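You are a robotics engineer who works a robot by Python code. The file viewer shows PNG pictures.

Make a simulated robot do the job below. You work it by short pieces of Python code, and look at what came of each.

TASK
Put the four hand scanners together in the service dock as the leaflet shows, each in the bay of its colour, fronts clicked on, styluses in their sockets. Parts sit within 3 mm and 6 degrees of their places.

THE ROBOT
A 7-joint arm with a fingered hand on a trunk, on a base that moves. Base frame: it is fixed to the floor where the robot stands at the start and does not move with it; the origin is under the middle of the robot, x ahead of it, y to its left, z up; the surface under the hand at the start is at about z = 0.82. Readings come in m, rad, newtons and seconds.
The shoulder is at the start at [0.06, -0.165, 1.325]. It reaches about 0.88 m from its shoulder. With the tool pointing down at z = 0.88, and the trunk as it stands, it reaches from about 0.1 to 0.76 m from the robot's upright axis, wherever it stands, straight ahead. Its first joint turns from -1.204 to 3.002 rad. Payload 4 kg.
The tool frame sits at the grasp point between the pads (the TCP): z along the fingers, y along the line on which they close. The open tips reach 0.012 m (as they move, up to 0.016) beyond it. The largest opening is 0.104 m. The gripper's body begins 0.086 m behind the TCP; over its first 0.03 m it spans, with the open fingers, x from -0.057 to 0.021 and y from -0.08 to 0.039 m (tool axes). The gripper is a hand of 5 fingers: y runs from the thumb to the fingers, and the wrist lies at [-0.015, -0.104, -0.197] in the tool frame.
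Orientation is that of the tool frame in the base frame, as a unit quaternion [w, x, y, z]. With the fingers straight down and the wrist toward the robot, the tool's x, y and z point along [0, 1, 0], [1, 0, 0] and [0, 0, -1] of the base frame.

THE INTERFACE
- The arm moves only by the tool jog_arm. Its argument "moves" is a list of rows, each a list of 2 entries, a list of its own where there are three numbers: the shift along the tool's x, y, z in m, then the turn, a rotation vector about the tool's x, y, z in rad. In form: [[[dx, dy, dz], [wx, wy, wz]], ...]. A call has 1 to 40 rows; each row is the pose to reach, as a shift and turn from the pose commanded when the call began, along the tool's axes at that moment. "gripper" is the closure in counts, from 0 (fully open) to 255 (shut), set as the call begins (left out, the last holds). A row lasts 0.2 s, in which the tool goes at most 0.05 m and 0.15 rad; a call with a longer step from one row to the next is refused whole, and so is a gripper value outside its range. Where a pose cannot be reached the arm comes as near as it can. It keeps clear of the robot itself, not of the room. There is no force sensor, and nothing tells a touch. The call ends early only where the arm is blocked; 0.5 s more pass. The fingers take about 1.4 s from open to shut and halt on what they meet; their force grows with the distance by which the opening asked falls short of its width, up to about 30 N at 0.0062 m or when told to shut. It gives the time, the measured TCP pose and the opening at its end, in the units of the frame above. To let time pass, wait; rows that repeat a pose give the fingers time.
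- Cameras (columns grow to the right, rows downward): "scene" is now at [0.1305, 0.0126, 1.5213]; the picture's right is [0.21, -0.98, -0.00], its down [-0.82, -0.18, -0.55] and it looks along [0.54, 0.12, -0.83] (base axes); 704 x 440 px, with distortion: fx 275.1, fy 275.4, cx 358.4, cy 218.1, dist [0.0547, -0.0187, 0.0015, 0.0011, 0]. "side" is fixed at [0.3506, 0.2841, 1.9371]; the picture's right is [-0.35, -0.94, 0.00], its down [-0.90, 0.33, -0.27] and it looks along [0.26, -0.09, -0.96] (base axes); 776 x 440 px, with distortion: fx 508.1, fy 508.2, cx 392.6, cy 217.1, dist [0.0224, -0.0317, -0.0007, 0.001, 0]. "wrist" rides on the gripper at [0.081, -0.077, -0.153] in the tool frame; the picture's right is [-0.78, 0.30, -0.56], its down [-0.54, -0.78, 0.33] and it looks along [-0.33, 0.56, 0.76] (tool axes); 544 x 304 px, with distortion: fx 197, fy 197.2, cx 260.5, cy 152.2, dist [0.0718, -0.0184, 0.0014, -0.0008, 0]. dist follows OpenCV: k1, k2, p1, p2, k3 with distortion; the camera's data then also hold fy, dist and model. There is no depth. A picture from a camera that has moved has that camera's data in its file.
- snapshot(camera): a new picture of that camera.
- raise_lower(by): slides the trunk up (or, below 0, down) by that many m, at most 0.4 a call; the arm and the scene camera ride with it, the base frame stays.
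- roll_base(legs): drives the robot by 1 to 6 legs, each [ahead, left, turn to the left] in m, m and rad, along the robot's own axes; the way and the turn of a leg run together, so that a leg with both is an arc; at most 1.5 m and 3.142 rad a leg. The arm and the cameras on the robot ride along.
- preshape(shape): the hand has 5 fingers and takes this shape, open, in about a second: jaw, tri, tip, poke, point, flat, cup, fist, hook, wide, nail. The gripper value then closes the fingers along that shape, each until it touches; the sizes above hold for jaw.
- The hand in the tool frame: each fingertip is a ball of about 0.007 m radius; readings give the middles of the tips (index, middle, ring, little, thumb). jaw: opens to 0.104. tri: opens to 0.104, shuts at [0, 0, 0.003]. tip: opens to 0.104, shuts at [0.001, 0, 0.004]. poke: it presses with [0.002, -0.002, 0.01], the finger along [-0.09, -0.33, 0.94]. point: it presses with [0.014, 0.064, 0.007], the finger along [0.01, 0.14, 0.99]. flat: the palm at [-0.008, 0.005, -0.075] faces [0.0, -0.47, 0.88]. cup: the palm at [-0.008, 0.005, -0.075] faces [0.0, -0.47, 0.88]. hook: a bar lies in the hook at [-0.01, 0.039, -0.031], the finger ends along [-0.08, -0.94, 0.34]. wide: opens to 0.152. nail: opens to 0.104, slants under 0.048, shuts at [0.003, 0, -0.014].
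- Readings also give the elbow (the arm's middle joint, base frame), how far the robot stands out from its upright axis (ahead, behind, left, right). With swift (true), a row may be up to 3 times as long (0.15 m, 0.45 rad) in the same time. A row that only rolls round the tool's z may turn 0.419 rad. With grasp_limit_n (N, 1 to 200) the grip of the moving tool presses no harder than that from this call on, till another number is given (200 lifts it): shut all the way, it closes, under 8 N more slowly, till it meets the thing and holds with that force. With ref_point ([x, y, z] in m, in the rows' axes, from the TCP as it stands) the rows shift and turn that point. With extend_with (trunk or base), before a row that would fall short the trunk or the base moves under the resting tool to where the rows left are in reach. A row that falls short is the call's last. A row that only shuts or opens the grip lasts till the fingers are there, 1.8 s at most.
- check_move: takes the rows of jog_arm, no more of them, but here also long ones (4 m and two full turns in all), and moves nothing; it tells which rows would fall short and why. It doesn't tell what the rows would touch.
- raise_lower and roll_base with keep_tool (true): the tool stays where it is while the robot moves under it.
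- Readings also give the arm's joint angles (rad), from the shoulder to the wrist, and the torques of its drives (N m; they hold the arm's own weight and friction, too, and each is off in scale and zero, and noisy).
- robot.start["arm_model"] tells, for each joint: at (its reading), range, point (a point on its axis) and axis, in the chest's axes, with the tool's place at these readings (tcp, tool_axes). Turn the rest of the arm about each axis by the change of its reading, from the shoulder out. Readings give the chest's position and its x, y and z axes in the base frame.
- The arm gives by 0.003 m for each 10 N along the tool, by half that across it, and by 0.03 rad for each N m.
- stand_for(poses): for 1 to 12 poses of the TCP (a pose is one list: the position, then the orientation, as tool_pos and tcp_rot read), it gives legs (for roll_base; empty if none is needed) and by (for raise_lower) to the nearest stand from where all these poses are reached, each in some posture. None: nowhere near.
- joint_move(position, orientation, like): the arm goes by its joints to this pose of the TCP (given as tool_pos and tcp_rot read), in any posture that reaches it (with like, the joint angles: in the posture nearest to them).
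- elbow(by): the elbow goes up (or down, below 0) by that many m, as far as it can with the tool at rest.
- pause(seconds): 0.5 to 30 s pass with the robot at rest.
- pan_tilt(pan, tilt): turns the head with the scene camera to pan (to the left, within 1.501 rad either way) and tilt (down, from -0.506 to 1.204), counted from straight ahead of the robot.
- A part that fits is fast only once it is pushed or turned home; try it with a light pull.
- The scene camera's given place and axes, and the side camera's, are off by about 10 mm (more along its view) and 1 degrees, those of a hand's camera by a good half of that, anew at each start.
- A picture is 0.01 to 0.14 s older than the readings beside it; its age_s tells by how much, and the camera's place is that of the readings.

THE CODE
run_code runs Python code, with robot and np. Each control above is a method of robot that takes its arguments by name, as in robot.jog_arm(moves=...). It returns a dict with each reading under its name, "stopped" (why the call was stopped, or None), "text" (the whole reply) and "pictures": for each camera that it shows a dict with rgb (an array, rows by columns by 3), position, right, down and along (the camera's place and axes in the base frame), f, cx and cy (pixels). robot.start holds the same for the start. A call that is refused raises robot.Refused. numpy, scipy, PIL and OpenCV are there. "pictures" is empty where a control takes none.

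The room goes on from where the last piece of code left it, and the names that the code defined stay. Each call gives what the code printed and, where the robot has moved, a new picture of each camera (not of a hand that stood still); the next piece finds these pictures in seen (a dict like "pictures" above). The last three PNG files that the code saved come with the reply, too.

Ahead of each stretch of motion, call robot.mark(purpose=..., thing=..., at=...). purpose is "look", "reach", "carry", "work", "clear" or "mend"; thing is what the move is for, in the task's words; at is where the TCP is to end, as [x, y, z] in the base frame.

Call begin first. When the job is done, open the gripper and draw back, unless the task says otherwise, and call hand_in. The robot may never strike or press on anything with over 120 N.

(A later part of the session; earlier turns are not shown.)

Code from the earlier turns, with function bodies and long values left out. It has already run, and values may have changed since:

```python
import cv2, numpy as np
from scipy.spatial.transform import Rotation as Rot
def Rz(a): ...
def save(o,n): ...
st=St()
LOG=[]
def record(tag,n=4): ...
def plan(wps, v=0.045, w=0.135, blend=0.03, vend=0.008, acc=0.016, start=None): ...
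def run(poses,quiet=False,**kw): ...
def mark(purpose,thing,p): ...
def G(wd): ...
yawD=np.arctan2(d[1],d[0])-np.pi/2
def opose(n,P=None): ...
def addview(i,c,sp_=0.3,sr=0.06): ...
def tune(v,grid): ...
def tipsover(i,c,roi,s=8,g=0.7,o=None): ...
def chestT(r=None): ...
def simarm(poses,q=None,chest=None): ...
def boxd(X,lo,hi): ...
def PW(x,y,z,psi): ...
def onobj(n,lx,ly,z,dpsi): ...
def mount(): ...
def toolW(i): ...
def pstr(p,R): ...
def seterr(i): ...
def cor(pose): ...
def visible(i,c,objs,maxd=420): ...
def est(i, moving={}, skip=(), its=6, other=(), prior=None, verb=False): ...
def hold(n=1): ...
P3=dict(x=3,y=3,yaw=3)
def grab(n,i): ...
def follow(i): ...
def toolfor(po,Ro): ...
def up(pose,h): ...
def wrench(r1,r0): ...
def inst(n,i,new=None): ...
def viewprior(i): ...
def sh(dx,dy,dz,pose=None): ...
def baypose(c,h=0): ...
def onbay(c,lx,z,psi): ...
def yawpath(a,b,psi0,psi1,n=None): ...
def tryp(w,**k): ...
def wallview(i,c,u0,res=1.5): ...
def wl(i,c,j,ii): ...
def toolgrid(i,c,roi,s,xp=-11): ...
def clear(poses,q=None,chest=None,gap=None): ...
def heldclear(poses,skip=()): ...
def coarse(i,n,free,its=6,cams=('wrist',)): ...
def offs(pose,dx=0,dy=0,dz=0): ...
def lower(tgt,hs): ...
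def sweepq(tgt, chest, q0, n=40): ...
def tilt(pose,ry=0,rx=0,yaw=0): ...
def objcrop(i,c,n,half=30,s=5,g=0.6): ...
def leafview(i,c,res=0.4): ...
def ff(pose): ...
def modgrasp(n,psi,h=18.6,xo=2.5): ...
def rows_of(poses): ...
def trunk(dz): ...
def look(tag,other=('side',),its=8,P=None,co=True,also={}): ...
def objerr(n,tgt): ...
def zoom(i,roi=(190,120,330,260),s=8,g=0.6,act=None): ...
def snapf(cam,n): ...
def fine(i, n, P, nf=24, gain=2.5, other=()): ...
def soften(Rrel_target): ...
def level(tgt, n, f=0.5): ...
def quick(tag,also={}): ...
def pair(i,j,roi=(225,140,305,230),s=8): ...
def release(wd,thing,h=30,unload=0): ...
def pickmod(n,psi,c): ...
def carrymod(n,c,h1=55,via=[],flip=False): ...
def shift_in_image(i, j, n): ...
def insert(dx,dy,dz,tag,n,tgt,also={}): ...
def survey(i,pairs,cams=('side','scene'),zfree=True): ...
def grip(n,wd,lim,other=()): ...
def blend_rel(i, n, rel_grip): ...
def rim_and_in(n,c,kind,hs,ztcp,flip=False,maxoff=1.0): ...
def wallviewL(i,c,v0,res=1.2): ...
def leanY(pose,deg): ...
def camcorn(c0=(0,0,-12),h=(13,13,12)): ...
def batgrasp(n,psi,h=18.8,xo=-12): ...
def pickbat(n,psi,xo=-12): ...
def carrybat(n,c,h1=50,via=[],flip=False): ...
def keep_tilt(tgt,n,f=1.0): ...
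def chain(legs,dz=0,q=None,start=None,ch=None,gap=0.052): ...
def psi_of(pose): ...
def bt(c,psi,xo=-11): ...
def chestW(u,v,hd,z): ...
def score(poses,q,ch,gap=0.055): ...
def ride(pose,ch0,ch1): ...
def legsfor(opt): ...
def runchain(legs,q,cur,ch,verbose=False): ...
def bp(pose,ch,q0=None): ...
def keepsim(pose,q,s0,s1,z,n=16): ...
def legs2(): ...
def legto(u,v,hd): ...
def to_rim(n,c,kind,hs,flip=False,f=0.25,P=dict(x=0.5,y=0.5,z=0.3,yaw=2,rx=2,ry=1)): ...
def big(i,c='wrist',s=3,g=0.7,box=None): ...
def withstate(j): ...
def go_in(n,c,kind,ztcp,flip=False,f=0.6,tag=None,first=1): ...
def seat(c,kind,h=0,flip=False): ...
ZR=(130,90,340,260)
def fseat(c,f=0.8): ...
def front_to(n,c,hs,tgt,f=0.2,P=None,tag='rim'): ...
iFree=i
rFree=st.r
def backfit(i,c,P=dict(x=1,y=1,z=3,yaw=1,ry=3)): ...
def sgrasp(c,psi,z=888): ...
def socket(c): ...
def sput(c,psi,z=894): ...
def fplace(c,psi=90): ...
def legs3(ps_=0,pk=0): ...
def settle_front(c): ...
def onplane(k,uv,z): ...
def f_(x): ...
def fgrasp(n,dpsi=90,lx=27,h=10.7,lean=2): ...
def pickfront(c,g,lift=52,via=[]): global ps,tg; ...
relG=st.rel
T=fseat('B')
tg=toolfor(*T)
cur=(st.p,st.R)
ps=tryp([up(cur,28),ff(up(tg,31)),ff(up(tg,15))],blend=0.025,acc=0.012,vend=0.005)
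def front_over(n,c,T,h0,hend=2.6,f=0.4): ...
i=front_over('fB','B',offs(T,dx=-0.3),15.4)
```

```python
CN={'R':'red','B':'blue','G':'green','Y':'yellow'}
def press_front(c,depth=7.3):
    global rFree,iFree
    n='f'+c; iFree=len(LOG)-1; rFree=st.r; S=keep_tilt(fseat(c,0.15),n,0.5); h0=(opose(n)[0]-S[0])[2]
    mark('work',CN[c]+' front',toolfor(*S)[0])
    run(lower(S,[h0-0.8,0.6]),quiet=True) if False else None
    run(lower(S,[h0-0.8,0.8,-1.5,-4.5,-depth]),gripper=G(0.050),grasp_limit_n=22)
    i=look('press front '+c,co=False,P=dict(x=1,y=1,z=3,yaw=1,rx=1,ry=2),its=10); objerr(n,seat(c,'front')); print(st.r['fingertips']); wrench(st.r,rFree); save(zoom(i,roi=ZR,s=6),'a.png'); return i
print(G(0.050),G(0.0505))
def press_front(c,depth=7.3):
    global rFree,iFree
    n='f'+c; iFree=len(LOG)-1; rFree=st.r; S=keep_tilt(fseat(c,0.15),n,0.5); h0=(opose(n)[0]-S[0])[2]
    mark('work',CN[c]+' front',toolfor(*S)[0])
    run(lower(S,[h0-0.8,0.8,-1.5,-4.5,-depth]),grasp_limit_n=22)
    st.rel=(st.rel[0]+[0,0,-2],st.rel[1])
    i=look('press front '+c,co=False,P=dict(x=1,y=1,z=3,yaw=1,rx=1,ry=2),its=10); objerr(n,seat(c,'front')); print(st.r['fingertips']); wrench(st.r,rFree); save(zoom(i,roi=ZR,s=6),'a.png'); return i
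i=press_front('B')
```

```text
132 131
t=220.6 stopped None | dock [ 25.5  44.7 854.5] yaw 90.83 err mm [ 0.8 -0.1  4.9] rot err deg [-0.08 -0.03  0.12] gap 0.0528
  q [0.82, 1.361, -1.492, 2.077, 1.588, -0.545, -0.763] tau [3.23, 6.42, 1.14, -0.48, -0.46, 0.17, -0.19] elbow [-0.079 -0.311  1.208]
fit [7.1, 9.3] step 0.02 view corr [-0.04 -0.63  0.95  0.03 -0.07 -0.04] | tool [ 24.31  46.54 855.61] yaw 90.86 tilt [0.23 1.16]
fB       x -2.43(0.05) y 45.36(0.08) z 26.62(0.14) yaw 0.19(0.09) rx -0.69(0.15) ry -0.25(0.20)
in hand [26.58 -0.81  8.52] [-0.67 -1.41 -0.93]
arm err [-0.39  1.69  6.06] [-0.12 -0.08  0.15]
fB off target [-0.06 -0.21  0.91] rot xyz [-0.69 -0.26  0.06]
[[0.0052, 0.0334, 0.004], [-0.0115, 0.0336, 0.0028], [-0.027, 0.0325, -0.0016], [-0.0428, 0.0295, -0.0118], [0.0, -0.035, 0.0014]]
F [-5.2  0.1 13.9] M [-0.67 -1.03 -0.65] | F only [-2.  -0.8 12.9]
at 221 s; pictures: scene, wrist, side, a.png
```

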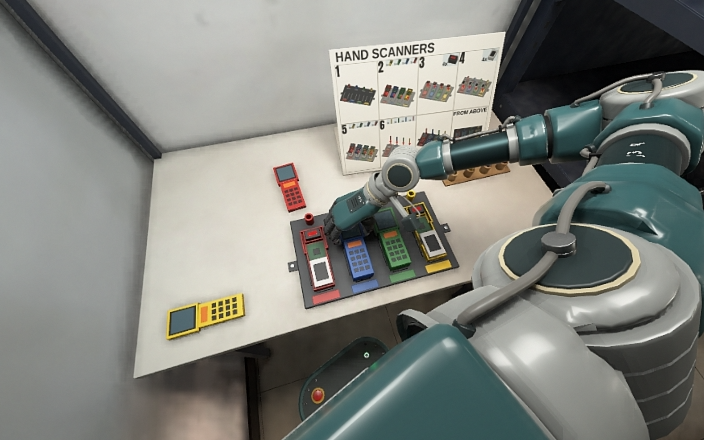

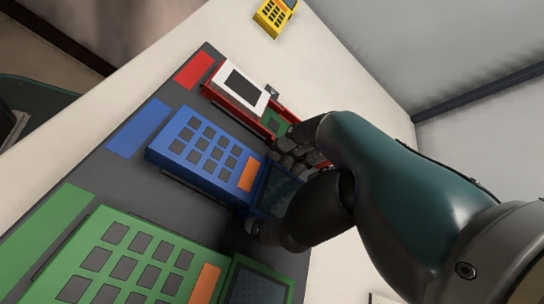

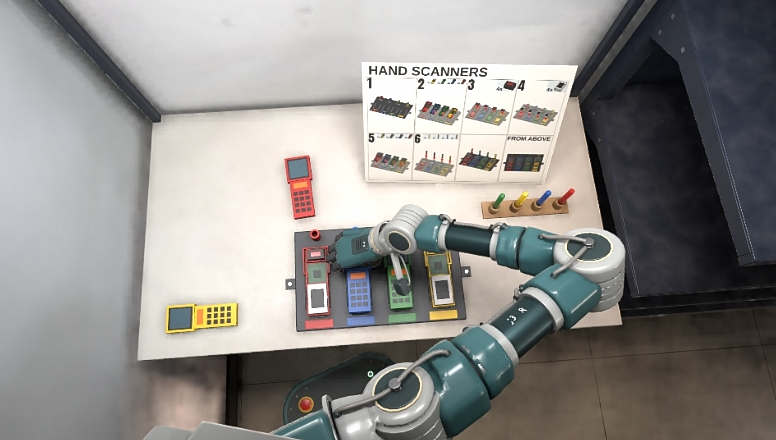

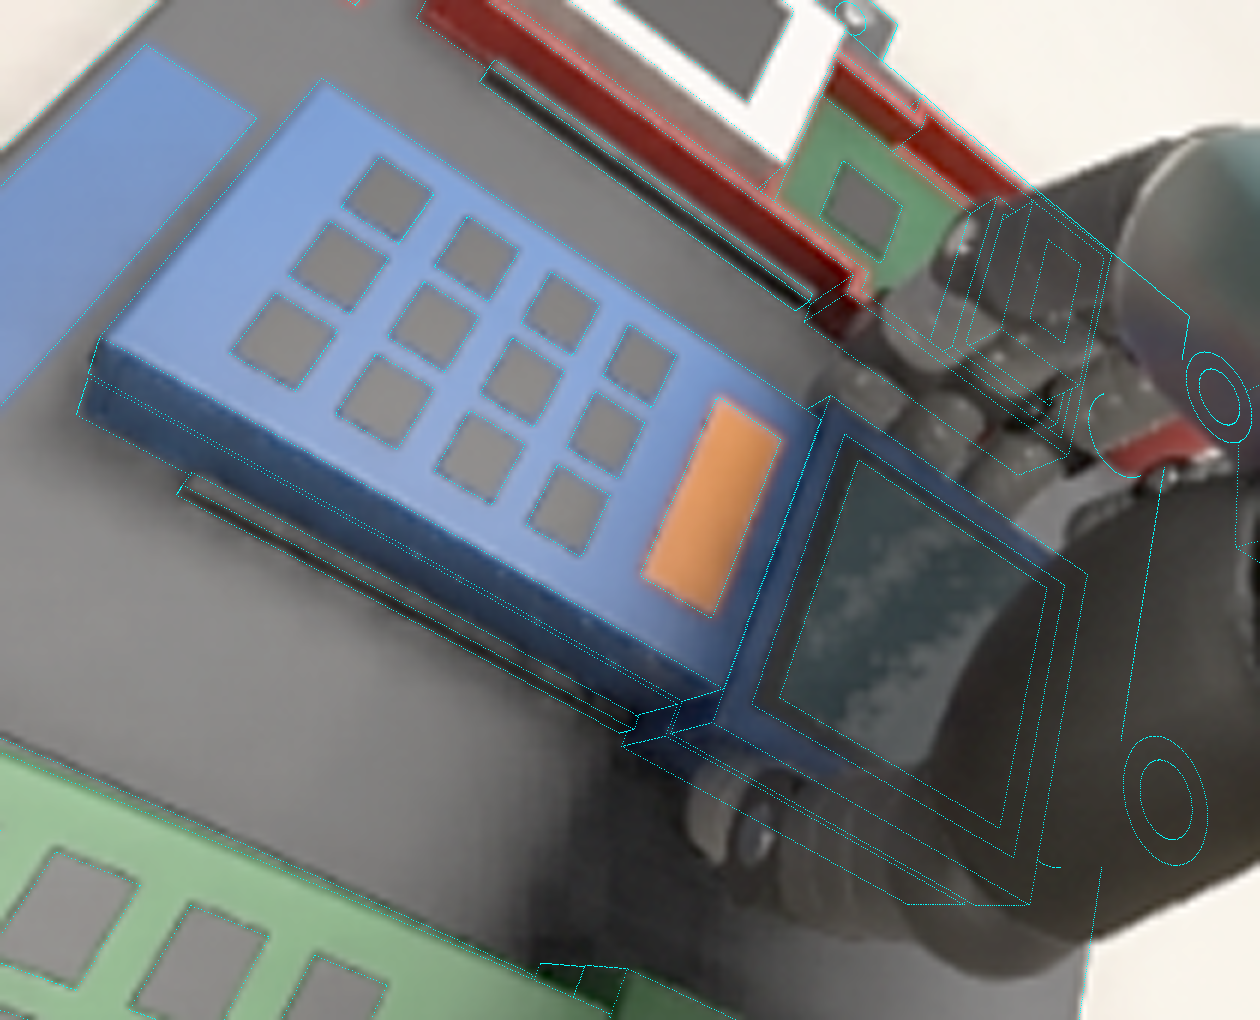

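```python
def pull_front(c,extra=5.8):
    n='f'+c; j=len(LOG)-1; e=(Rz(-yawD)@st.ep*1000)[2]-epz; d=e+extra
    run([sh(0,0,d*0.4),sh(0,0,d*0.75),sh(0,0,d)],grasp_limit_n=18); st.rel=(st.rel[0]+[0,0,2],st.rel[1])
    i=look('pull front '+c,co=False,P=dict(x=1,y=1,z=2.5,yaw=1,rx=1,ry=3),its=10); objerr(n,seat(c,'front')); print(st.r['fingertips']); wrench(st.r,rFree); save(zoom(i,roi=ZR,s=6),'a.png')
    f=snapf('wrist',16); LOG[i]['pics']['wrist']['rgb']=np.clip(f+.5,0,255).astype(np.uint8)
    save(np.vstack([pair(iFree,i,roi=(135,130,255,230),s=6),pair(j,i,roi=(135,130,255,230),s=6)]),'b.png'); backfit(i,c); return i
epz=0.2
i=pull_front('B')
```

```text
t=222.3 stopped None | dock [ 23.1  46.3 861.9] yaw 90.83 err mm [-1.6  1.5  0.7] rot err deg [-0.23  0.18  0.12] gap 0.0521
  q [0.826, 1.372, -1.485, 2.098, 1.578, -0.557, -0.74] tau [6.02, 6.29, 3.86, 3.28, 0.24, 0.61, 0.06] elbow [-0.078 -0.31   1.212]
fit [6.8, 8.5] step 0.03 view corr [ 0.53  1.09  0.72 -0.03 -0.14 -0.01] | tool [ 23.59  46.79 861.67] yaw 90.79 tilt [0.14 1.29]
fB       x -3.22(0.04) y 45.53(0.08) z 29.95(0.15) yaw -0.04(0.08) rx -1.12(0.16) ry -2.30(0.19)
in hand [26.57 -0.92 11.32] [-0.82 -3.59 -1.26]
arm err [-1.11  1.94  0.46] [-0.21  0.06  0.08]
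fB off target [-0.86 -0.04  4.24] rot xyz [-1.11 -2.3  -0.19]
[[0.0059, 0.0328, 0.0054], [-0.0112, 0.0343, 0.0041], [-0.0277, 0.0329, 0.0003], [-0.0428, 0.0295, -0.0118], [0.0002, -0.035, 0.0029]]
F [-0.6 -1.5 -0.2] M [ 0.16 -0.29 -0.2 ] | F only [ 0.6 -0.6 -0.4]
[('stays', [2.7], 10.23, 0.55), ('follows', [2.6], 11.83, -0.47)]
at 222 s; pictures: scene, wrist, side, a.png, b.png
```

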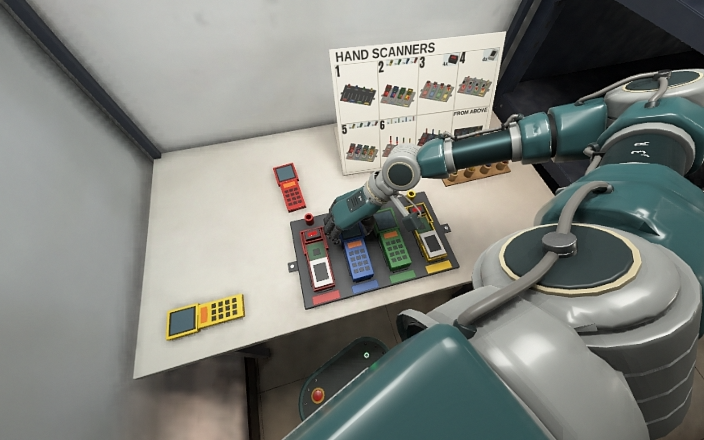

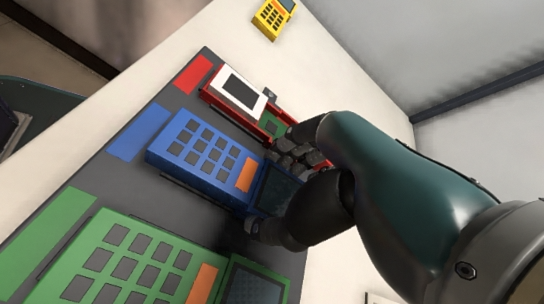

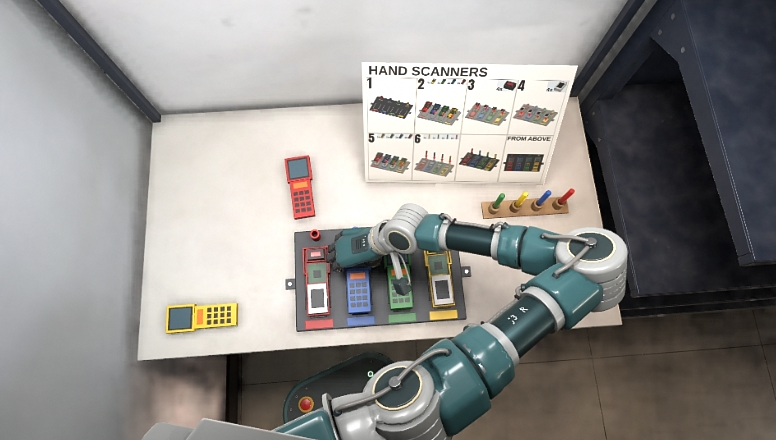

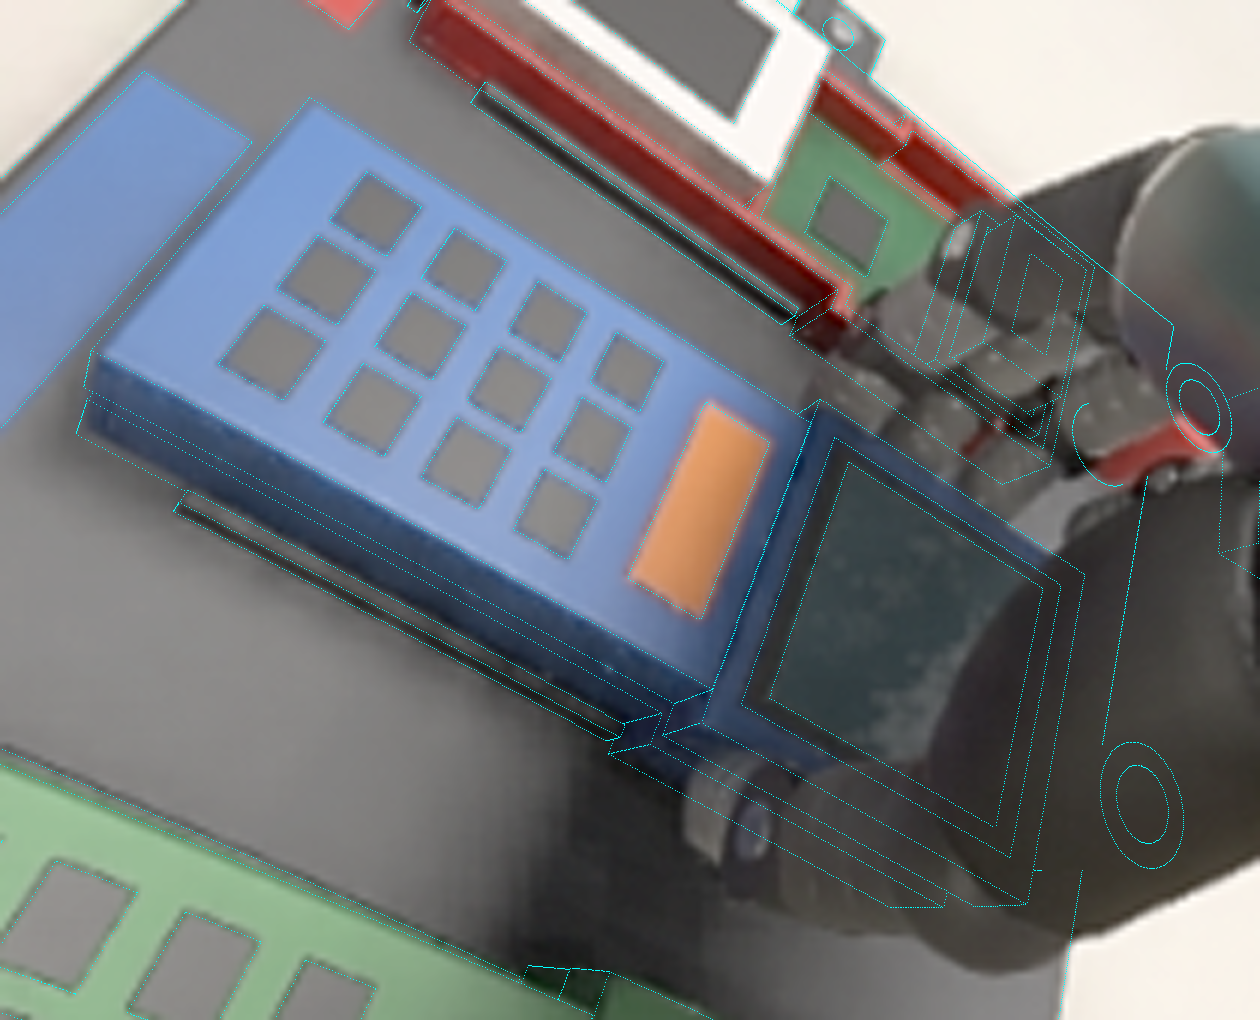

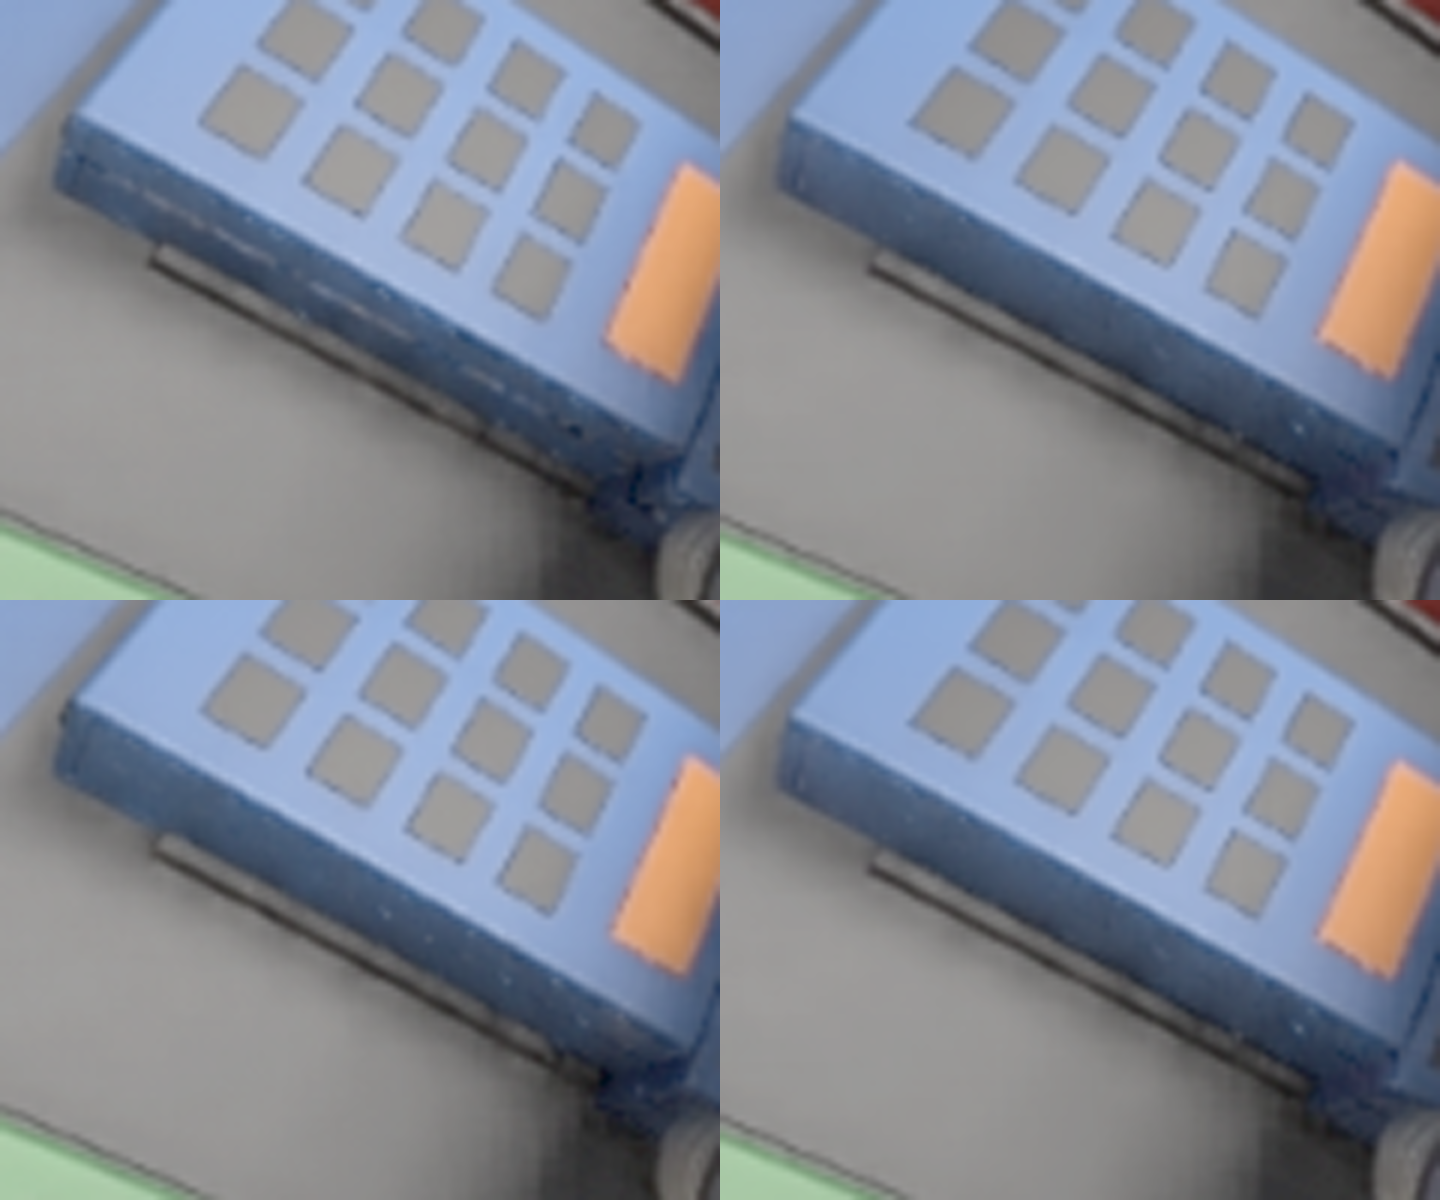

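```python
def down_front(c,d=6.0):
    n='f'+c; run([sh(0,0,-d*0.45),sh(0,0,-d*0.8),sh(0,0,-d)]); st.rel=(st.rel[0]+[0,0,-1.3],st.rel[1]@Rot.from_euler('Y',2,degrees=True).as_matrix())
    i=look('down front '+c,co=False,P=dict(x=1,y=1,z=2,yaw=1,rx=1,ry=3),its=10); objerr(n,baypose(c,16.2)); wrench(st.r,rFree); save(zoom(i,roi=ZR,s=6),'a.png'); return i
i=down_front('B',6.2)
gR=fgrasp('fR'); cur=(st.p,st.R); FF=np.array([-0.0005,0.0012,0])
w=[up(cur,32),ff(up(gR,50)),ff(up(gR,21))]
ps=plan(w,blend=0.03,acc=0.014,vend=0.005); clear(ps+[gR],gap=0.068); ps=tryp(w,blend=0.03,acc=0.014,vend=0.005)
```

```text
t=223.2 stopped None | dock [ 23.7  45.5 856.4] yaw 90.72 err mm [-1.   0.6  1.4] rot err deg [-0.11  0.2   0.01] gap 0.0521
  q [0.817, 1.365, -1.487, 2.086, 1.58, -0.546, -0.749] tau [4.16, 6.17, 2.29, 2.43, 0.17, 0.08, 0.01] elbow [-0.077 -0.308  1.209]
fit [6.9, 8.7] step 0.03 view corr [ 0.15  0.23  0.71 -0.04 -0.09 -0.01] | tool [ 23.97  46.62 857.  ] yaw 90.72 tilt [0.15 1.35]
fB       x -2.64(0.05) y 45.74(0.09) z 26.68(0.14) yaw 0.07(0.09) rx -0.96(0.16) ry 0.09(0.20)
in hand [26.4  -0.58  9.94] [-0.65 -1.26 -1.12]
arm err [-0.72  1.78  1.99] [-0.2   0.12  0.01]
fB off target [-1.13 -0.4   0.65] rot xyz [-1.    0.08  0.05]
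F [-0.8 -0.6  4.9] M [-0.13 -0.66 -0.45] | F only [ 1.4 -0.2  4.4]
sim ok True q_end [ 1.03  0.65 -1.33  1.02  1.89 -0.99 -1.22] margin 0.41 maxstep 0.21 elbow [  41. -118. 1127.] {'leaflet': (25, 'fore')}
sim ok True q_end [ 1.06  0.67 -1.33  1.07  1.89 -1.01 -1.17] margin 0.41 maxstep 0.21 elbow [  43. -126. 1137.] {'leaflet': (31, 'fore')}
10 every row is in reach
at 223 s; pictures: scene, wrist, side, a.png
```

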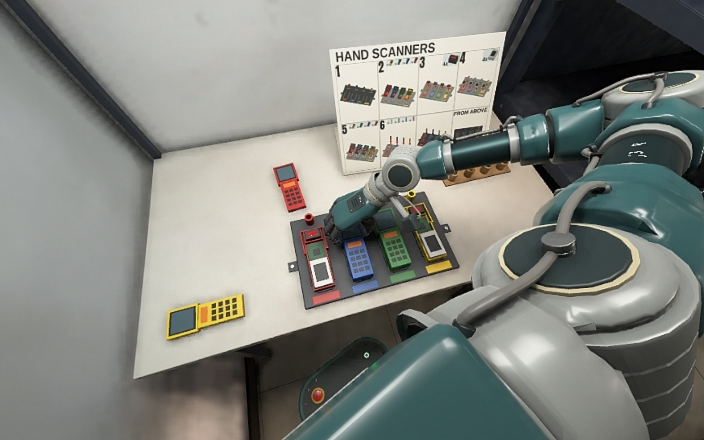

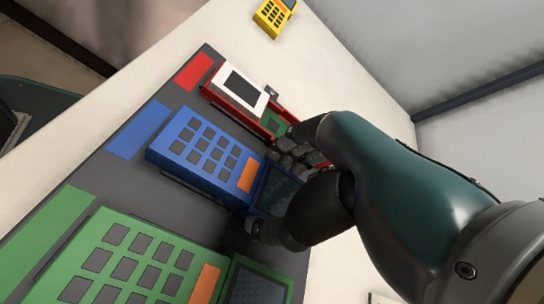

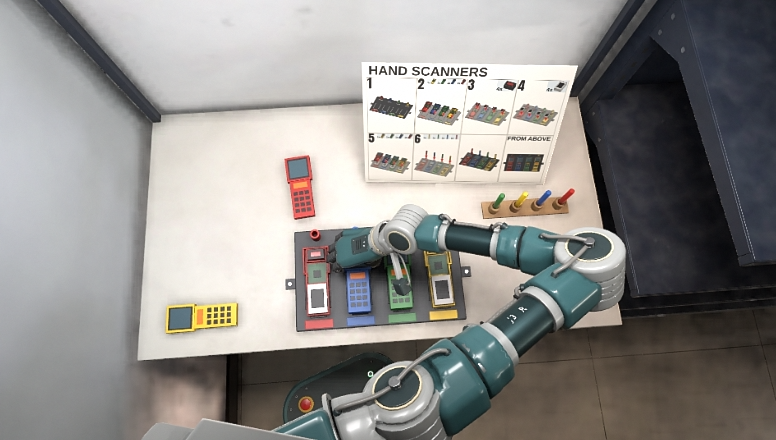

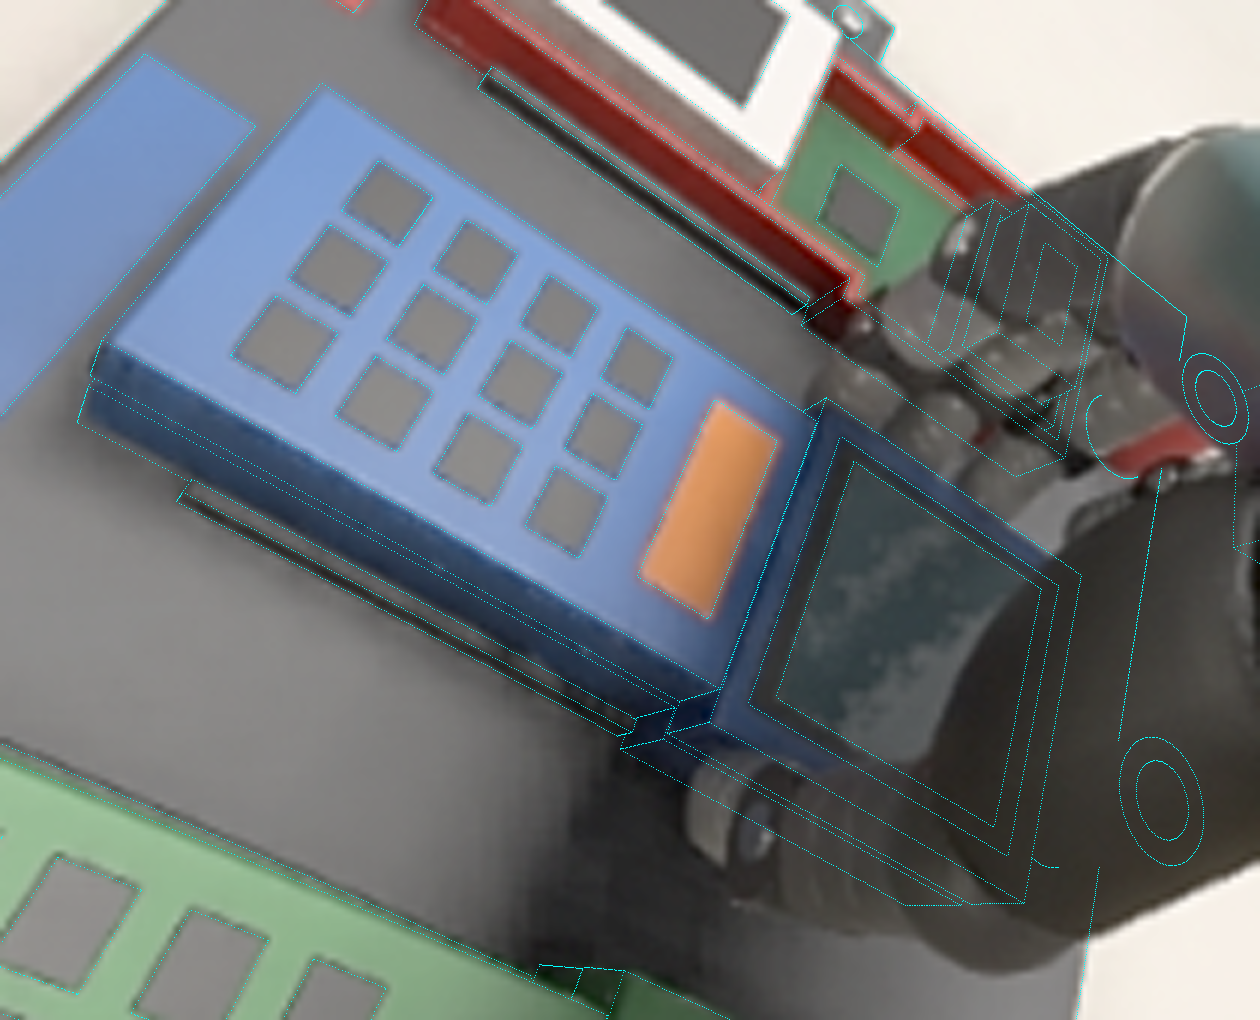

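```python
release(0.067,'blue front',h=32,unload=1.2); settle_front('B'); cur=(st.p,st.R)
mark('reach','red front',gR[0]); run(plan([up(cur,32),ff(up(gR,50)),ff(up(gR,21))],blend=0.03,acc=0.014,vend=0.005))
i=look('over fR',also={'fR':P3}); save(zoom(i,roi=ZR,s=6),'a.png')
```

```text
t=226.3 stopped None | dock [250.4 170.7 851.8] yaw 95.57 err mm [-0.7  0.5 -0.9] rot err deg [ 0.04 -0.04  0.04] gap 0.0683
  q [1.089, 0.693, -1.388, 1.108, 1.923, -0.974, -1.164] tau [15.69, 2.01, 4.61, 1.95, 0.39, 0.38, -0.03] elbow [ 0.043 -0.127  1.146]
fit [7.9] step 0.11 view corr [-1.58  0.13 -0.24  0.2  -0.3  -0.11] | tool [249.42 171.89 851.48] yaw 95.42 tilt [0.14 1.81]
fR       x 222.99(0.06) y 168.64(0.09) z 0.00 yaw 5.51(0.05) rx 0.00 ry 0.00
arm err [-1.74  1.62 -1.22] [ 0.33 -0.19 -0.11]
at 226 s; pictures: scene, wrist, side, a.png
```

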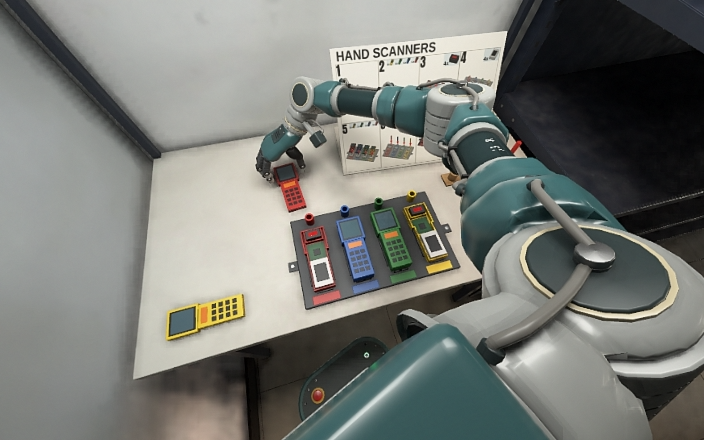

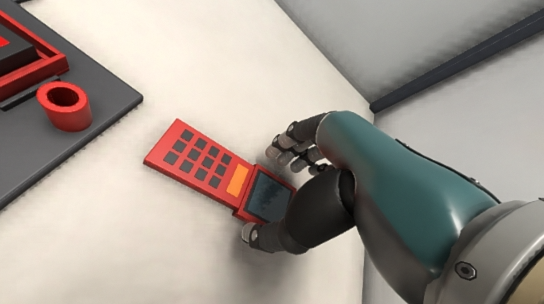

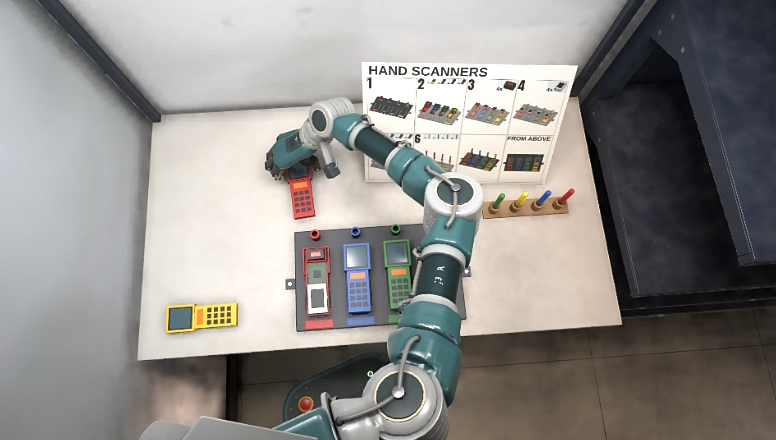

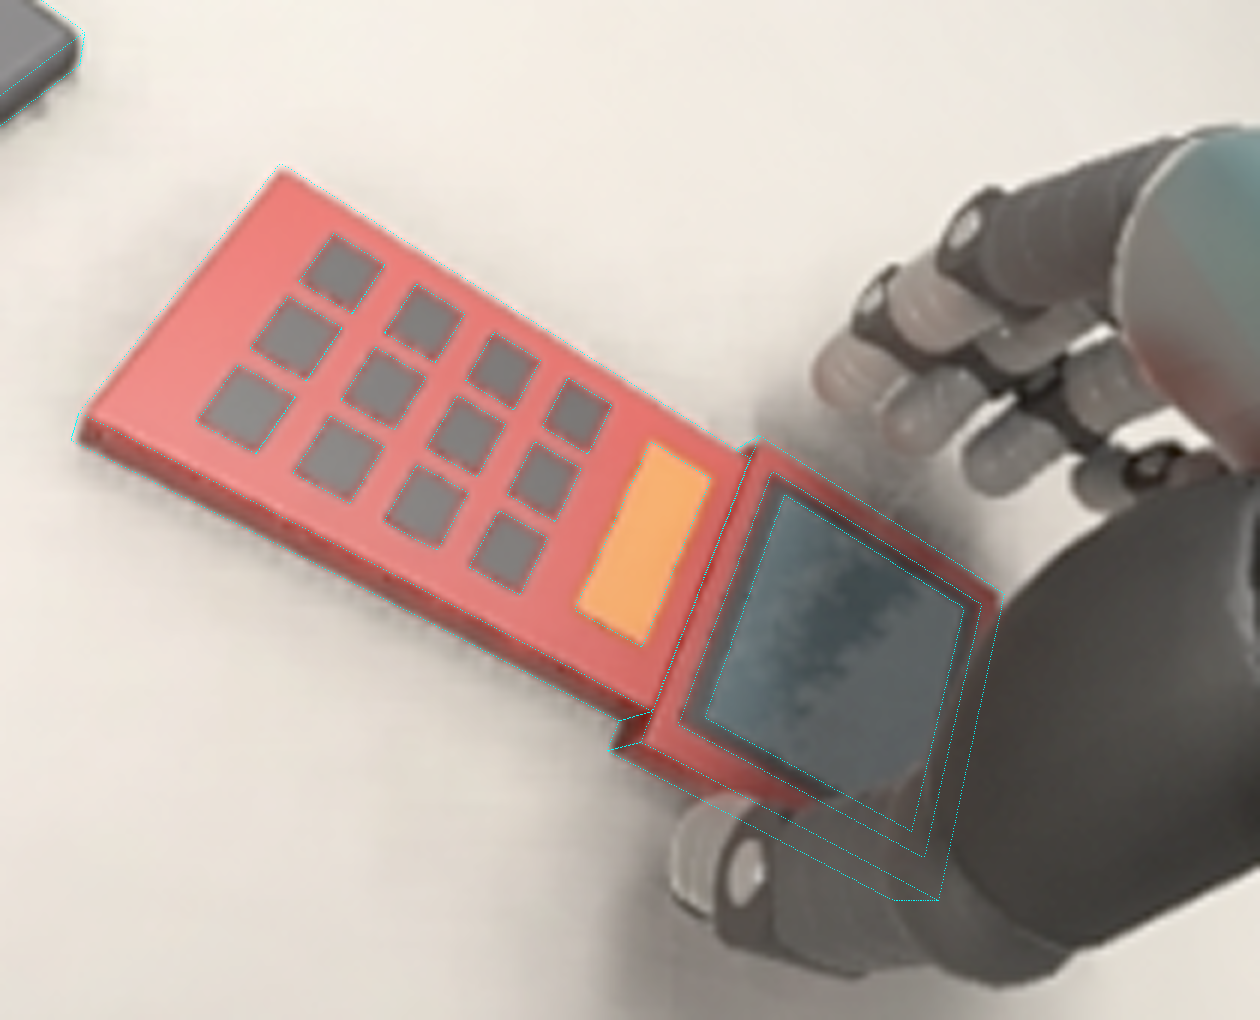

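```python
def pickfront(c,g,lift=52,via=[]):
    global ps,tg,T
    n='f'+c; r0=st.r
    run(plan([cor(g)],vend=0.003,acc=0.006)); wrench(st.r,r0)
    r=run(hold(1),gripper=G(0.0505),grasp_limit_n=15); print(r['fingertips']); i=record('grip '+n,6); addview(i,'wrist')
    coarse(i,n,P3); est(i,{n:P3},its=4); est(i,{n:dict(x=1,y=1,z=0.7,yaw=1,ry=0.7)},other=('side',),its=5); grab(n,i); seterr(i)
    save(zoom(i,roi=ZR,s=6),'a.png')
    st.rel=(st.rel[0]+[-0.2,-0.5,0.0],st.rel[1]@Rot.from_euler('ZY',[0.4,0],degrees=True).as_matrix()); st.rel0=st.rel
    T=fseat(c); tg=toolfor(*T); cur=(st.p,st.R)
    ps=tryp([up(cur,lift)]+via+[ff(up(tg,32)),ff(up(tg,15.5))],blend=0.025,acc=0.012,vend=0.005); heldclear(ps); return i
FF=np.array([-0.0005,0.0012,0])
i=pickfront('R',fgrasp('fR',h=10.9),60)
```

```text
t=227.3 stopped None | dock [251.4 171.  833.4] yaw 95.57 err mm [-0.2  1.4  0.3] rot err deg [ 0.32  0.   -0.05] gap 0.0683
  q [1.059, 0.663, -1.381, 1.056, 1.923, -0.967, -1.201] tau [14.36, 2.37, 4.0, 1.02, 0.34, 0.13, -0.06] elbow [ 0.046 -0.121  1.134]
F [-3.8  0.3  3.5] M [-0.3  -1.   -0.53] | F only [0.5 0.9 1.5]
t=228.6 stopped None | dock [251.  170.5 832.5] yaw 95.57 err mm [-0.6  0.9 -0.6] rot err deg [ 0.19  0.09 -0.05] gap 0.0527
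  q [1.059, 0.663, -1.381, 1.054, 1.923, -0.967, -1.201] tau [15.27, 2.51, 3.78, 1.29, 0.29, 0.31, -0.02] elbow [ 0.046 -0.122  1.132]
[[0.0066, 0.0341, 0.0038], [-0.0114, 0.0346, 0.0032], [-0.0266, 0.0341, 0.0006], [-0.0426, 0.031, -0.0126], [0.0005, -0.0341, 0.0031]]
fit [7.6] step 0.13 view corr [-1.17 -0.67 -1.66  0.61 -0.09  0.27] | tool [249.3  172.88 832.67] yaw 95.83 tilt [0.2  2.07]
fR       x 222.63(0.06) y 170.98(0.09) z 0.00 yaw 4.48(0.05) rx 0.00 ry 0.00
fit [7.6, 8.4] step 0.06 view corr [-1.55 -0.86 -1.25  0.48 -0.18  0.03] | tool [249.53 172.05 832.99] yaw 95.59 tilt [0.08 1.99]
fR       x 222.95(0.06) y 170.10(0.08) z 0.63(0.14) yaw 3.99(0.07) rx 0.00 ry -0.69(0.13)
in hand [26.24  0.6  12.26] [-1.6  -2.67 -0.22]
sim ok True q_end [ 0.99  1.14 -1.57  2.07  1.39 -0.63 -0.41] margin 0.42 maxstep 0.19 elbow [ -25. -260. 1183.] {'leaflet': (28, 'fore')}
11 every row is in reach

held {'dock': 16.5, 'bR': 16.7, 'a2': 7.2, 'm1': 9.5}
at 229 s; pictures: scene, wrist, side, a.png
```

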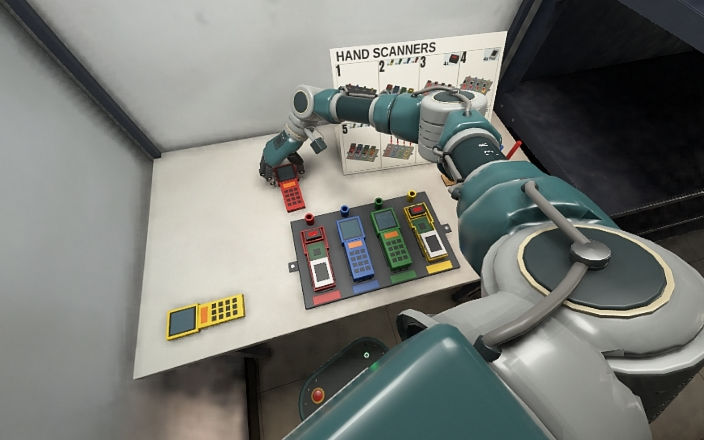

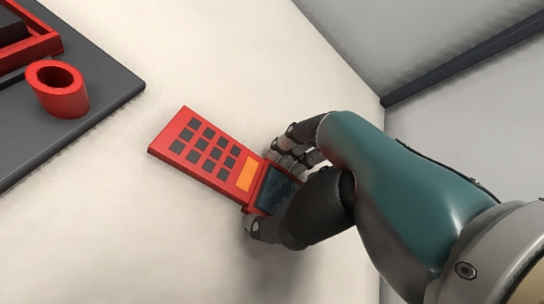

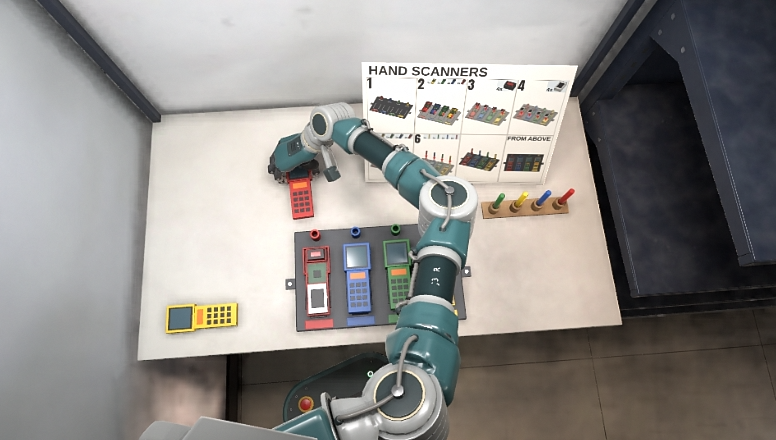

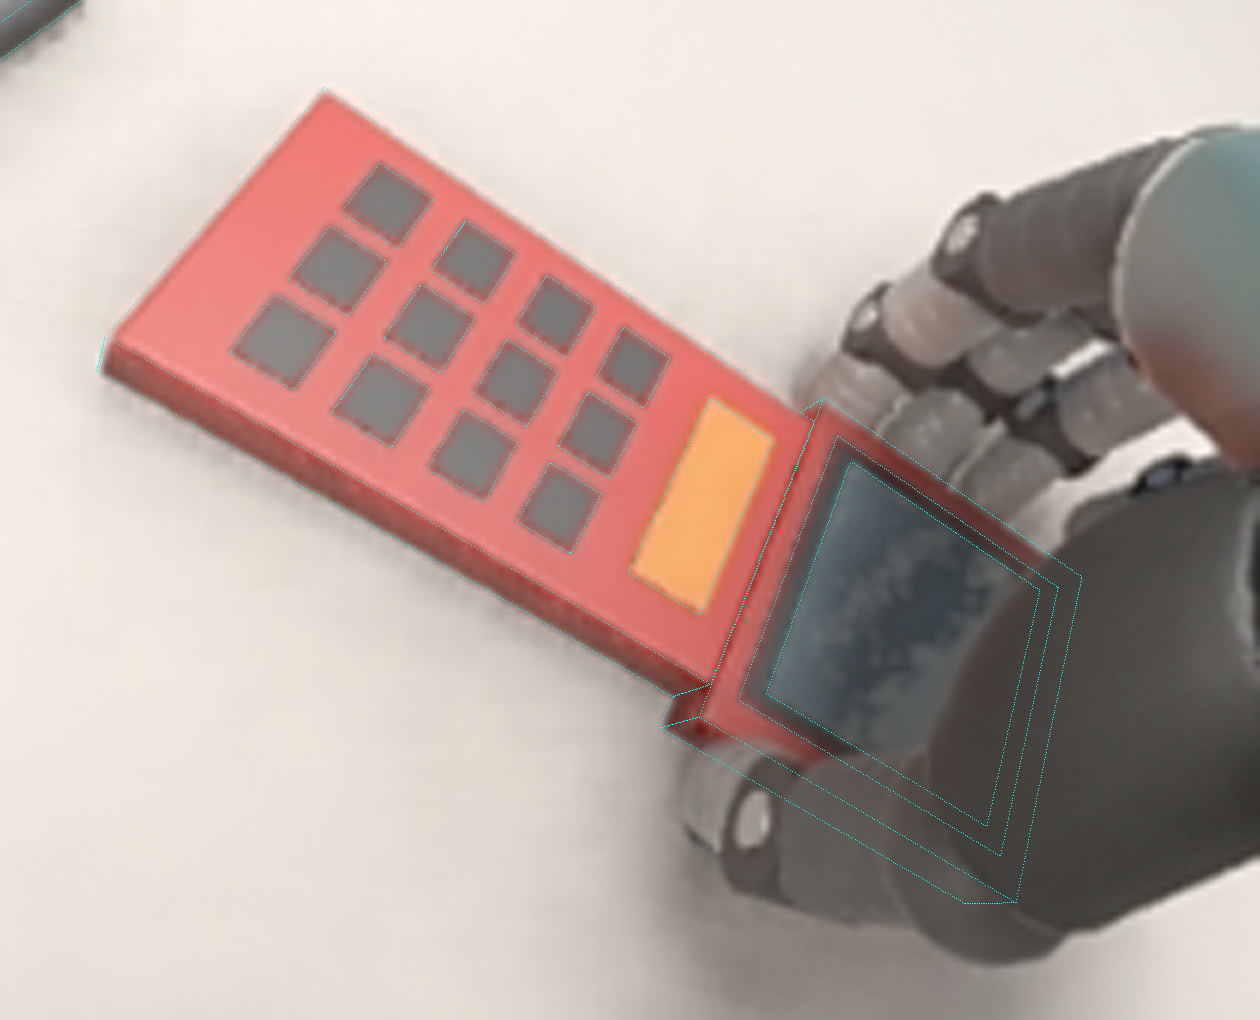

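```python
st.rel=(st.rel[0]+[0.2,-0.2,-0.6],st.rel[1]@Rot.from_euler('Y',0.8,degrees=True).as_matrix()); tg=toolfor(*T); cur=(st.p,st.R)
ps=plan([up(cur,60),ff(up(tg,32)),ff(up(tg,15.5))],blend=0.025,acc=0.012,vend=0.005); heldclear(ps)
mark('carry','red front',tg[0]); run(ps); i=look('over front R'); print(T[0]-seat('R','front')[0]); objerr('fR',T); print(st.r['fingertips']); save(zoom(i,roi=ZR,s=6),'a.png')
```

```text
held {'dock': 16.5, 'bR': 16.7, 'a2': 7.2, 'm1': 9.5}
t=231.2 stopped None | dock [ 23.8 135.4 873.2] yaw 91.75 err mm [-2.   0.5 -0. ] rot err deg [0.24 0.3  0.03] gap 0.0522
  q [0.991, 1.141, -1.573, 2.098, 1.346, -0.63, -0.368] tau [8.59, 3.59, 4.1, 3.04, 0.05, 0.8, 0.01] elbow [-0.025 -0.261  1.18 ]
fit [7.0, 9.2] step 0.02 view corr [-0.54 -0.09  0.48  0.06 -0.27 -0.14] | tool [ 23.85 136.2  873.16] yaw 91.77 tilt [0.44 1.86]
fR       x -2.50(0.04) y 135.16(0.09) z 40.14(0.15) yaw 0.63(0.08) rx -0.23(0.14) ry -0.69(0.17)
in hand [25.97 -0.33 12.87] [-1.14 -2.55 -0.69]
arm err [-1.93  1.3  -0.04] [ 0.22 -0.01  0.05]
[-0.41178548 -0.39684895  0.        ]
fR off target [-0.87  0.1  14.24] rot xyz [-0.23 -0.69  0.11]
[[0.0066, 0.0341, 0.0038], [-0.0114, 0.0346, 0.0032], [-0.0266, 0.0341, 0.0006], [-0.042, 0.0301, -0.0119], [0.0005, -0.0345, 0.003]]
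at 231 s; pictures: scene, wrist, side, a.png
```

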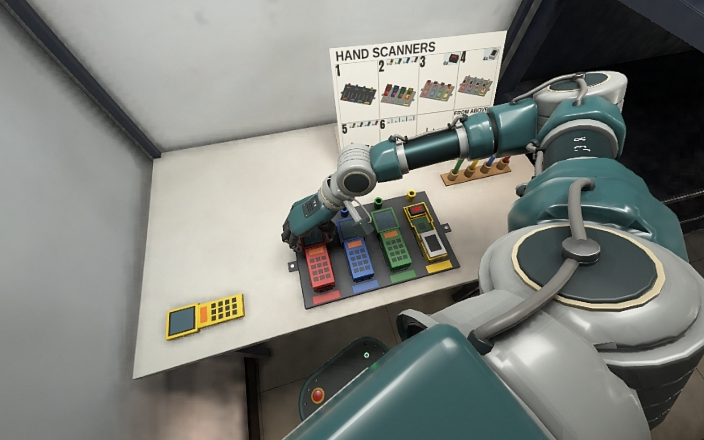

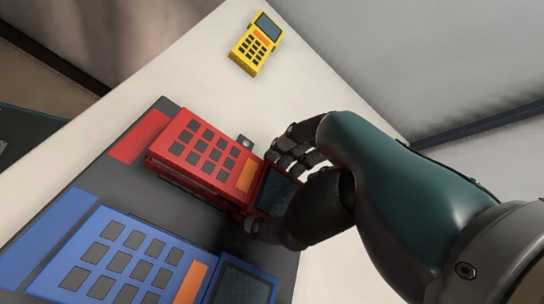

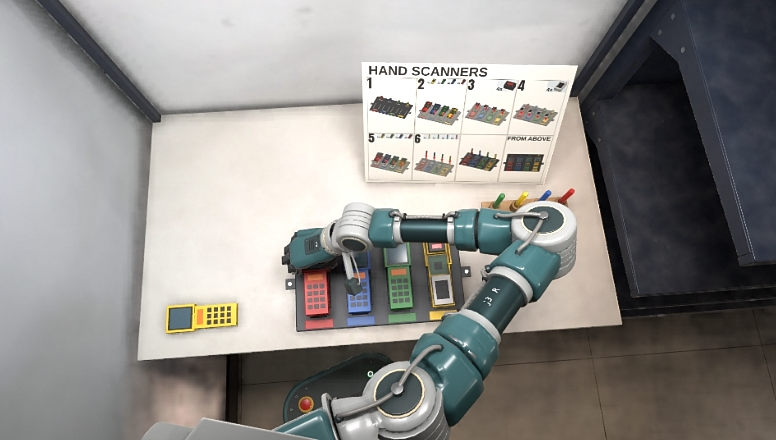

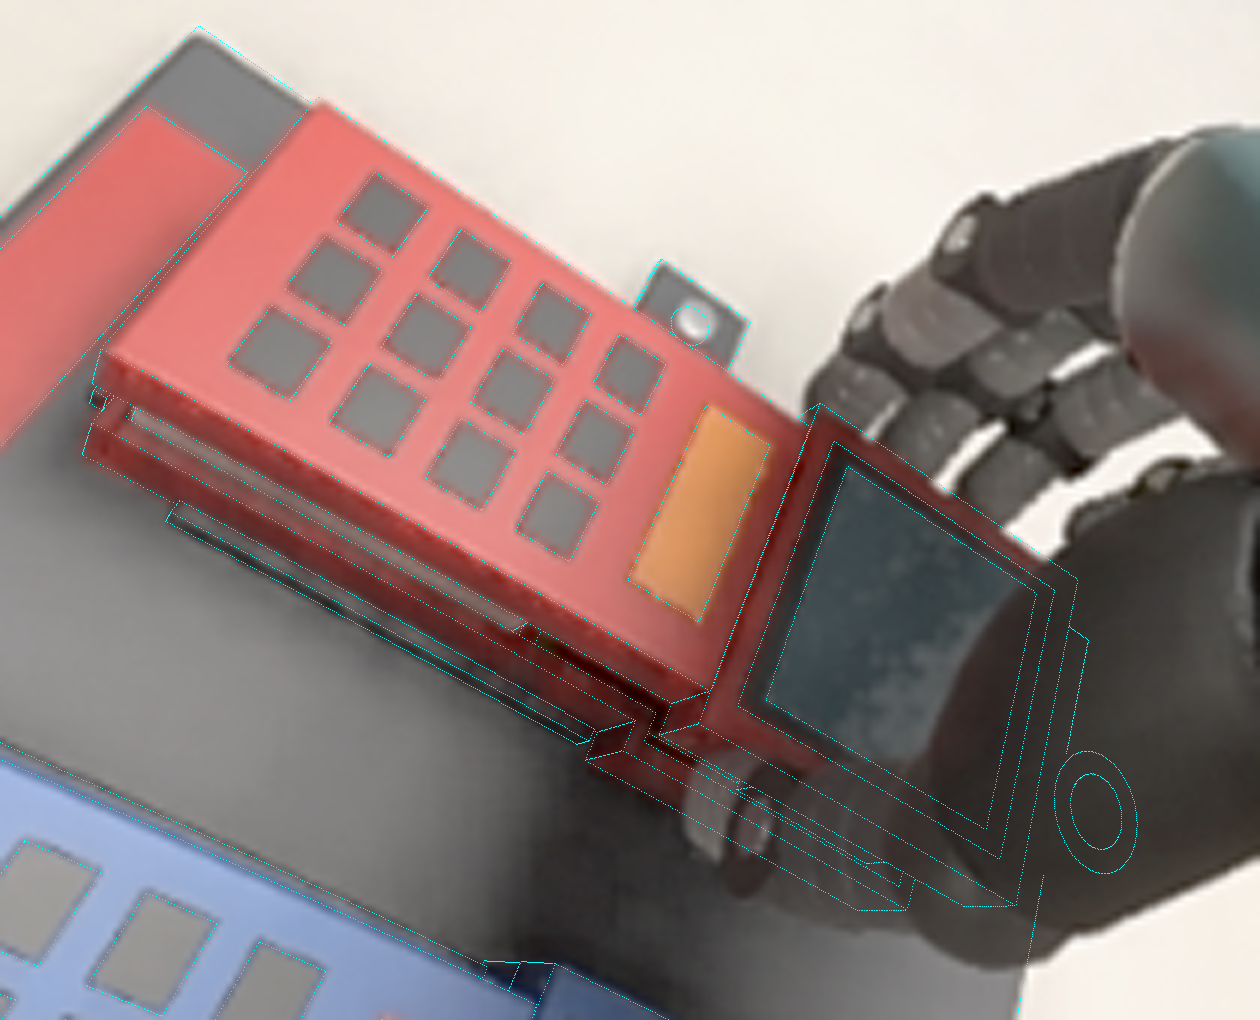

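```python
i=front_over('fR','R',offs(T,dx=-0.4),14.2)
```

```text
t=232.9 stopped None | dock [ 25.3 135.1 860.8] yaw 91.63 err mm [-1.7  0.2 -0.6] rot err deg [0.04 0.22 0.09] gap 0.0521
  q [0.972, 1.126, -1.578, 2.066, 1.353, -0.609, -0.387] tau [8.46, 4.49, 4.29, 2.98, 0.11, 0.82, -0.08] elbow [-0.025 -0.26   1.176]
fit [7.5, 9.4] step 0.03 view corr [-0.71  0.64  0.67  0.07 -0.27 -0.05] | tool [ 25.47 137.08 861.98] yaw 91.47 tilt [0.58 2.29]
fR       x -0.63(0.04) y 135.93(0.09) z 29.11(0.14) yaw 0.92(0.08) rx 0.70(0.18) ry -0.26(0.18)
in hand [25.63 -0.61 12.89] [-0.55 -2.54  0.08]
arm err [-1.55  2.11  0.59] [ 0.21  0.01 -0.08]
fR off target [0.59 0.47 3.21] rot xyz [ 0.7  -0.25  0.49]
[[0.0054, 0.0329, 0.0042], [-0.0114, 0.0346, 0.0032], [-0.0266, 0.0341, 0.0006], [-0.042, 0.0301, -0.0119], [-0.0014, -0.0354, 0.0033]]
F [-0.3  3.  -1. ] M [-0.61 -0.14 -0.14] | F only [-0.4  0.8 -0.7]
at 233 s; pictures: scene, wrist, side, a.png
```

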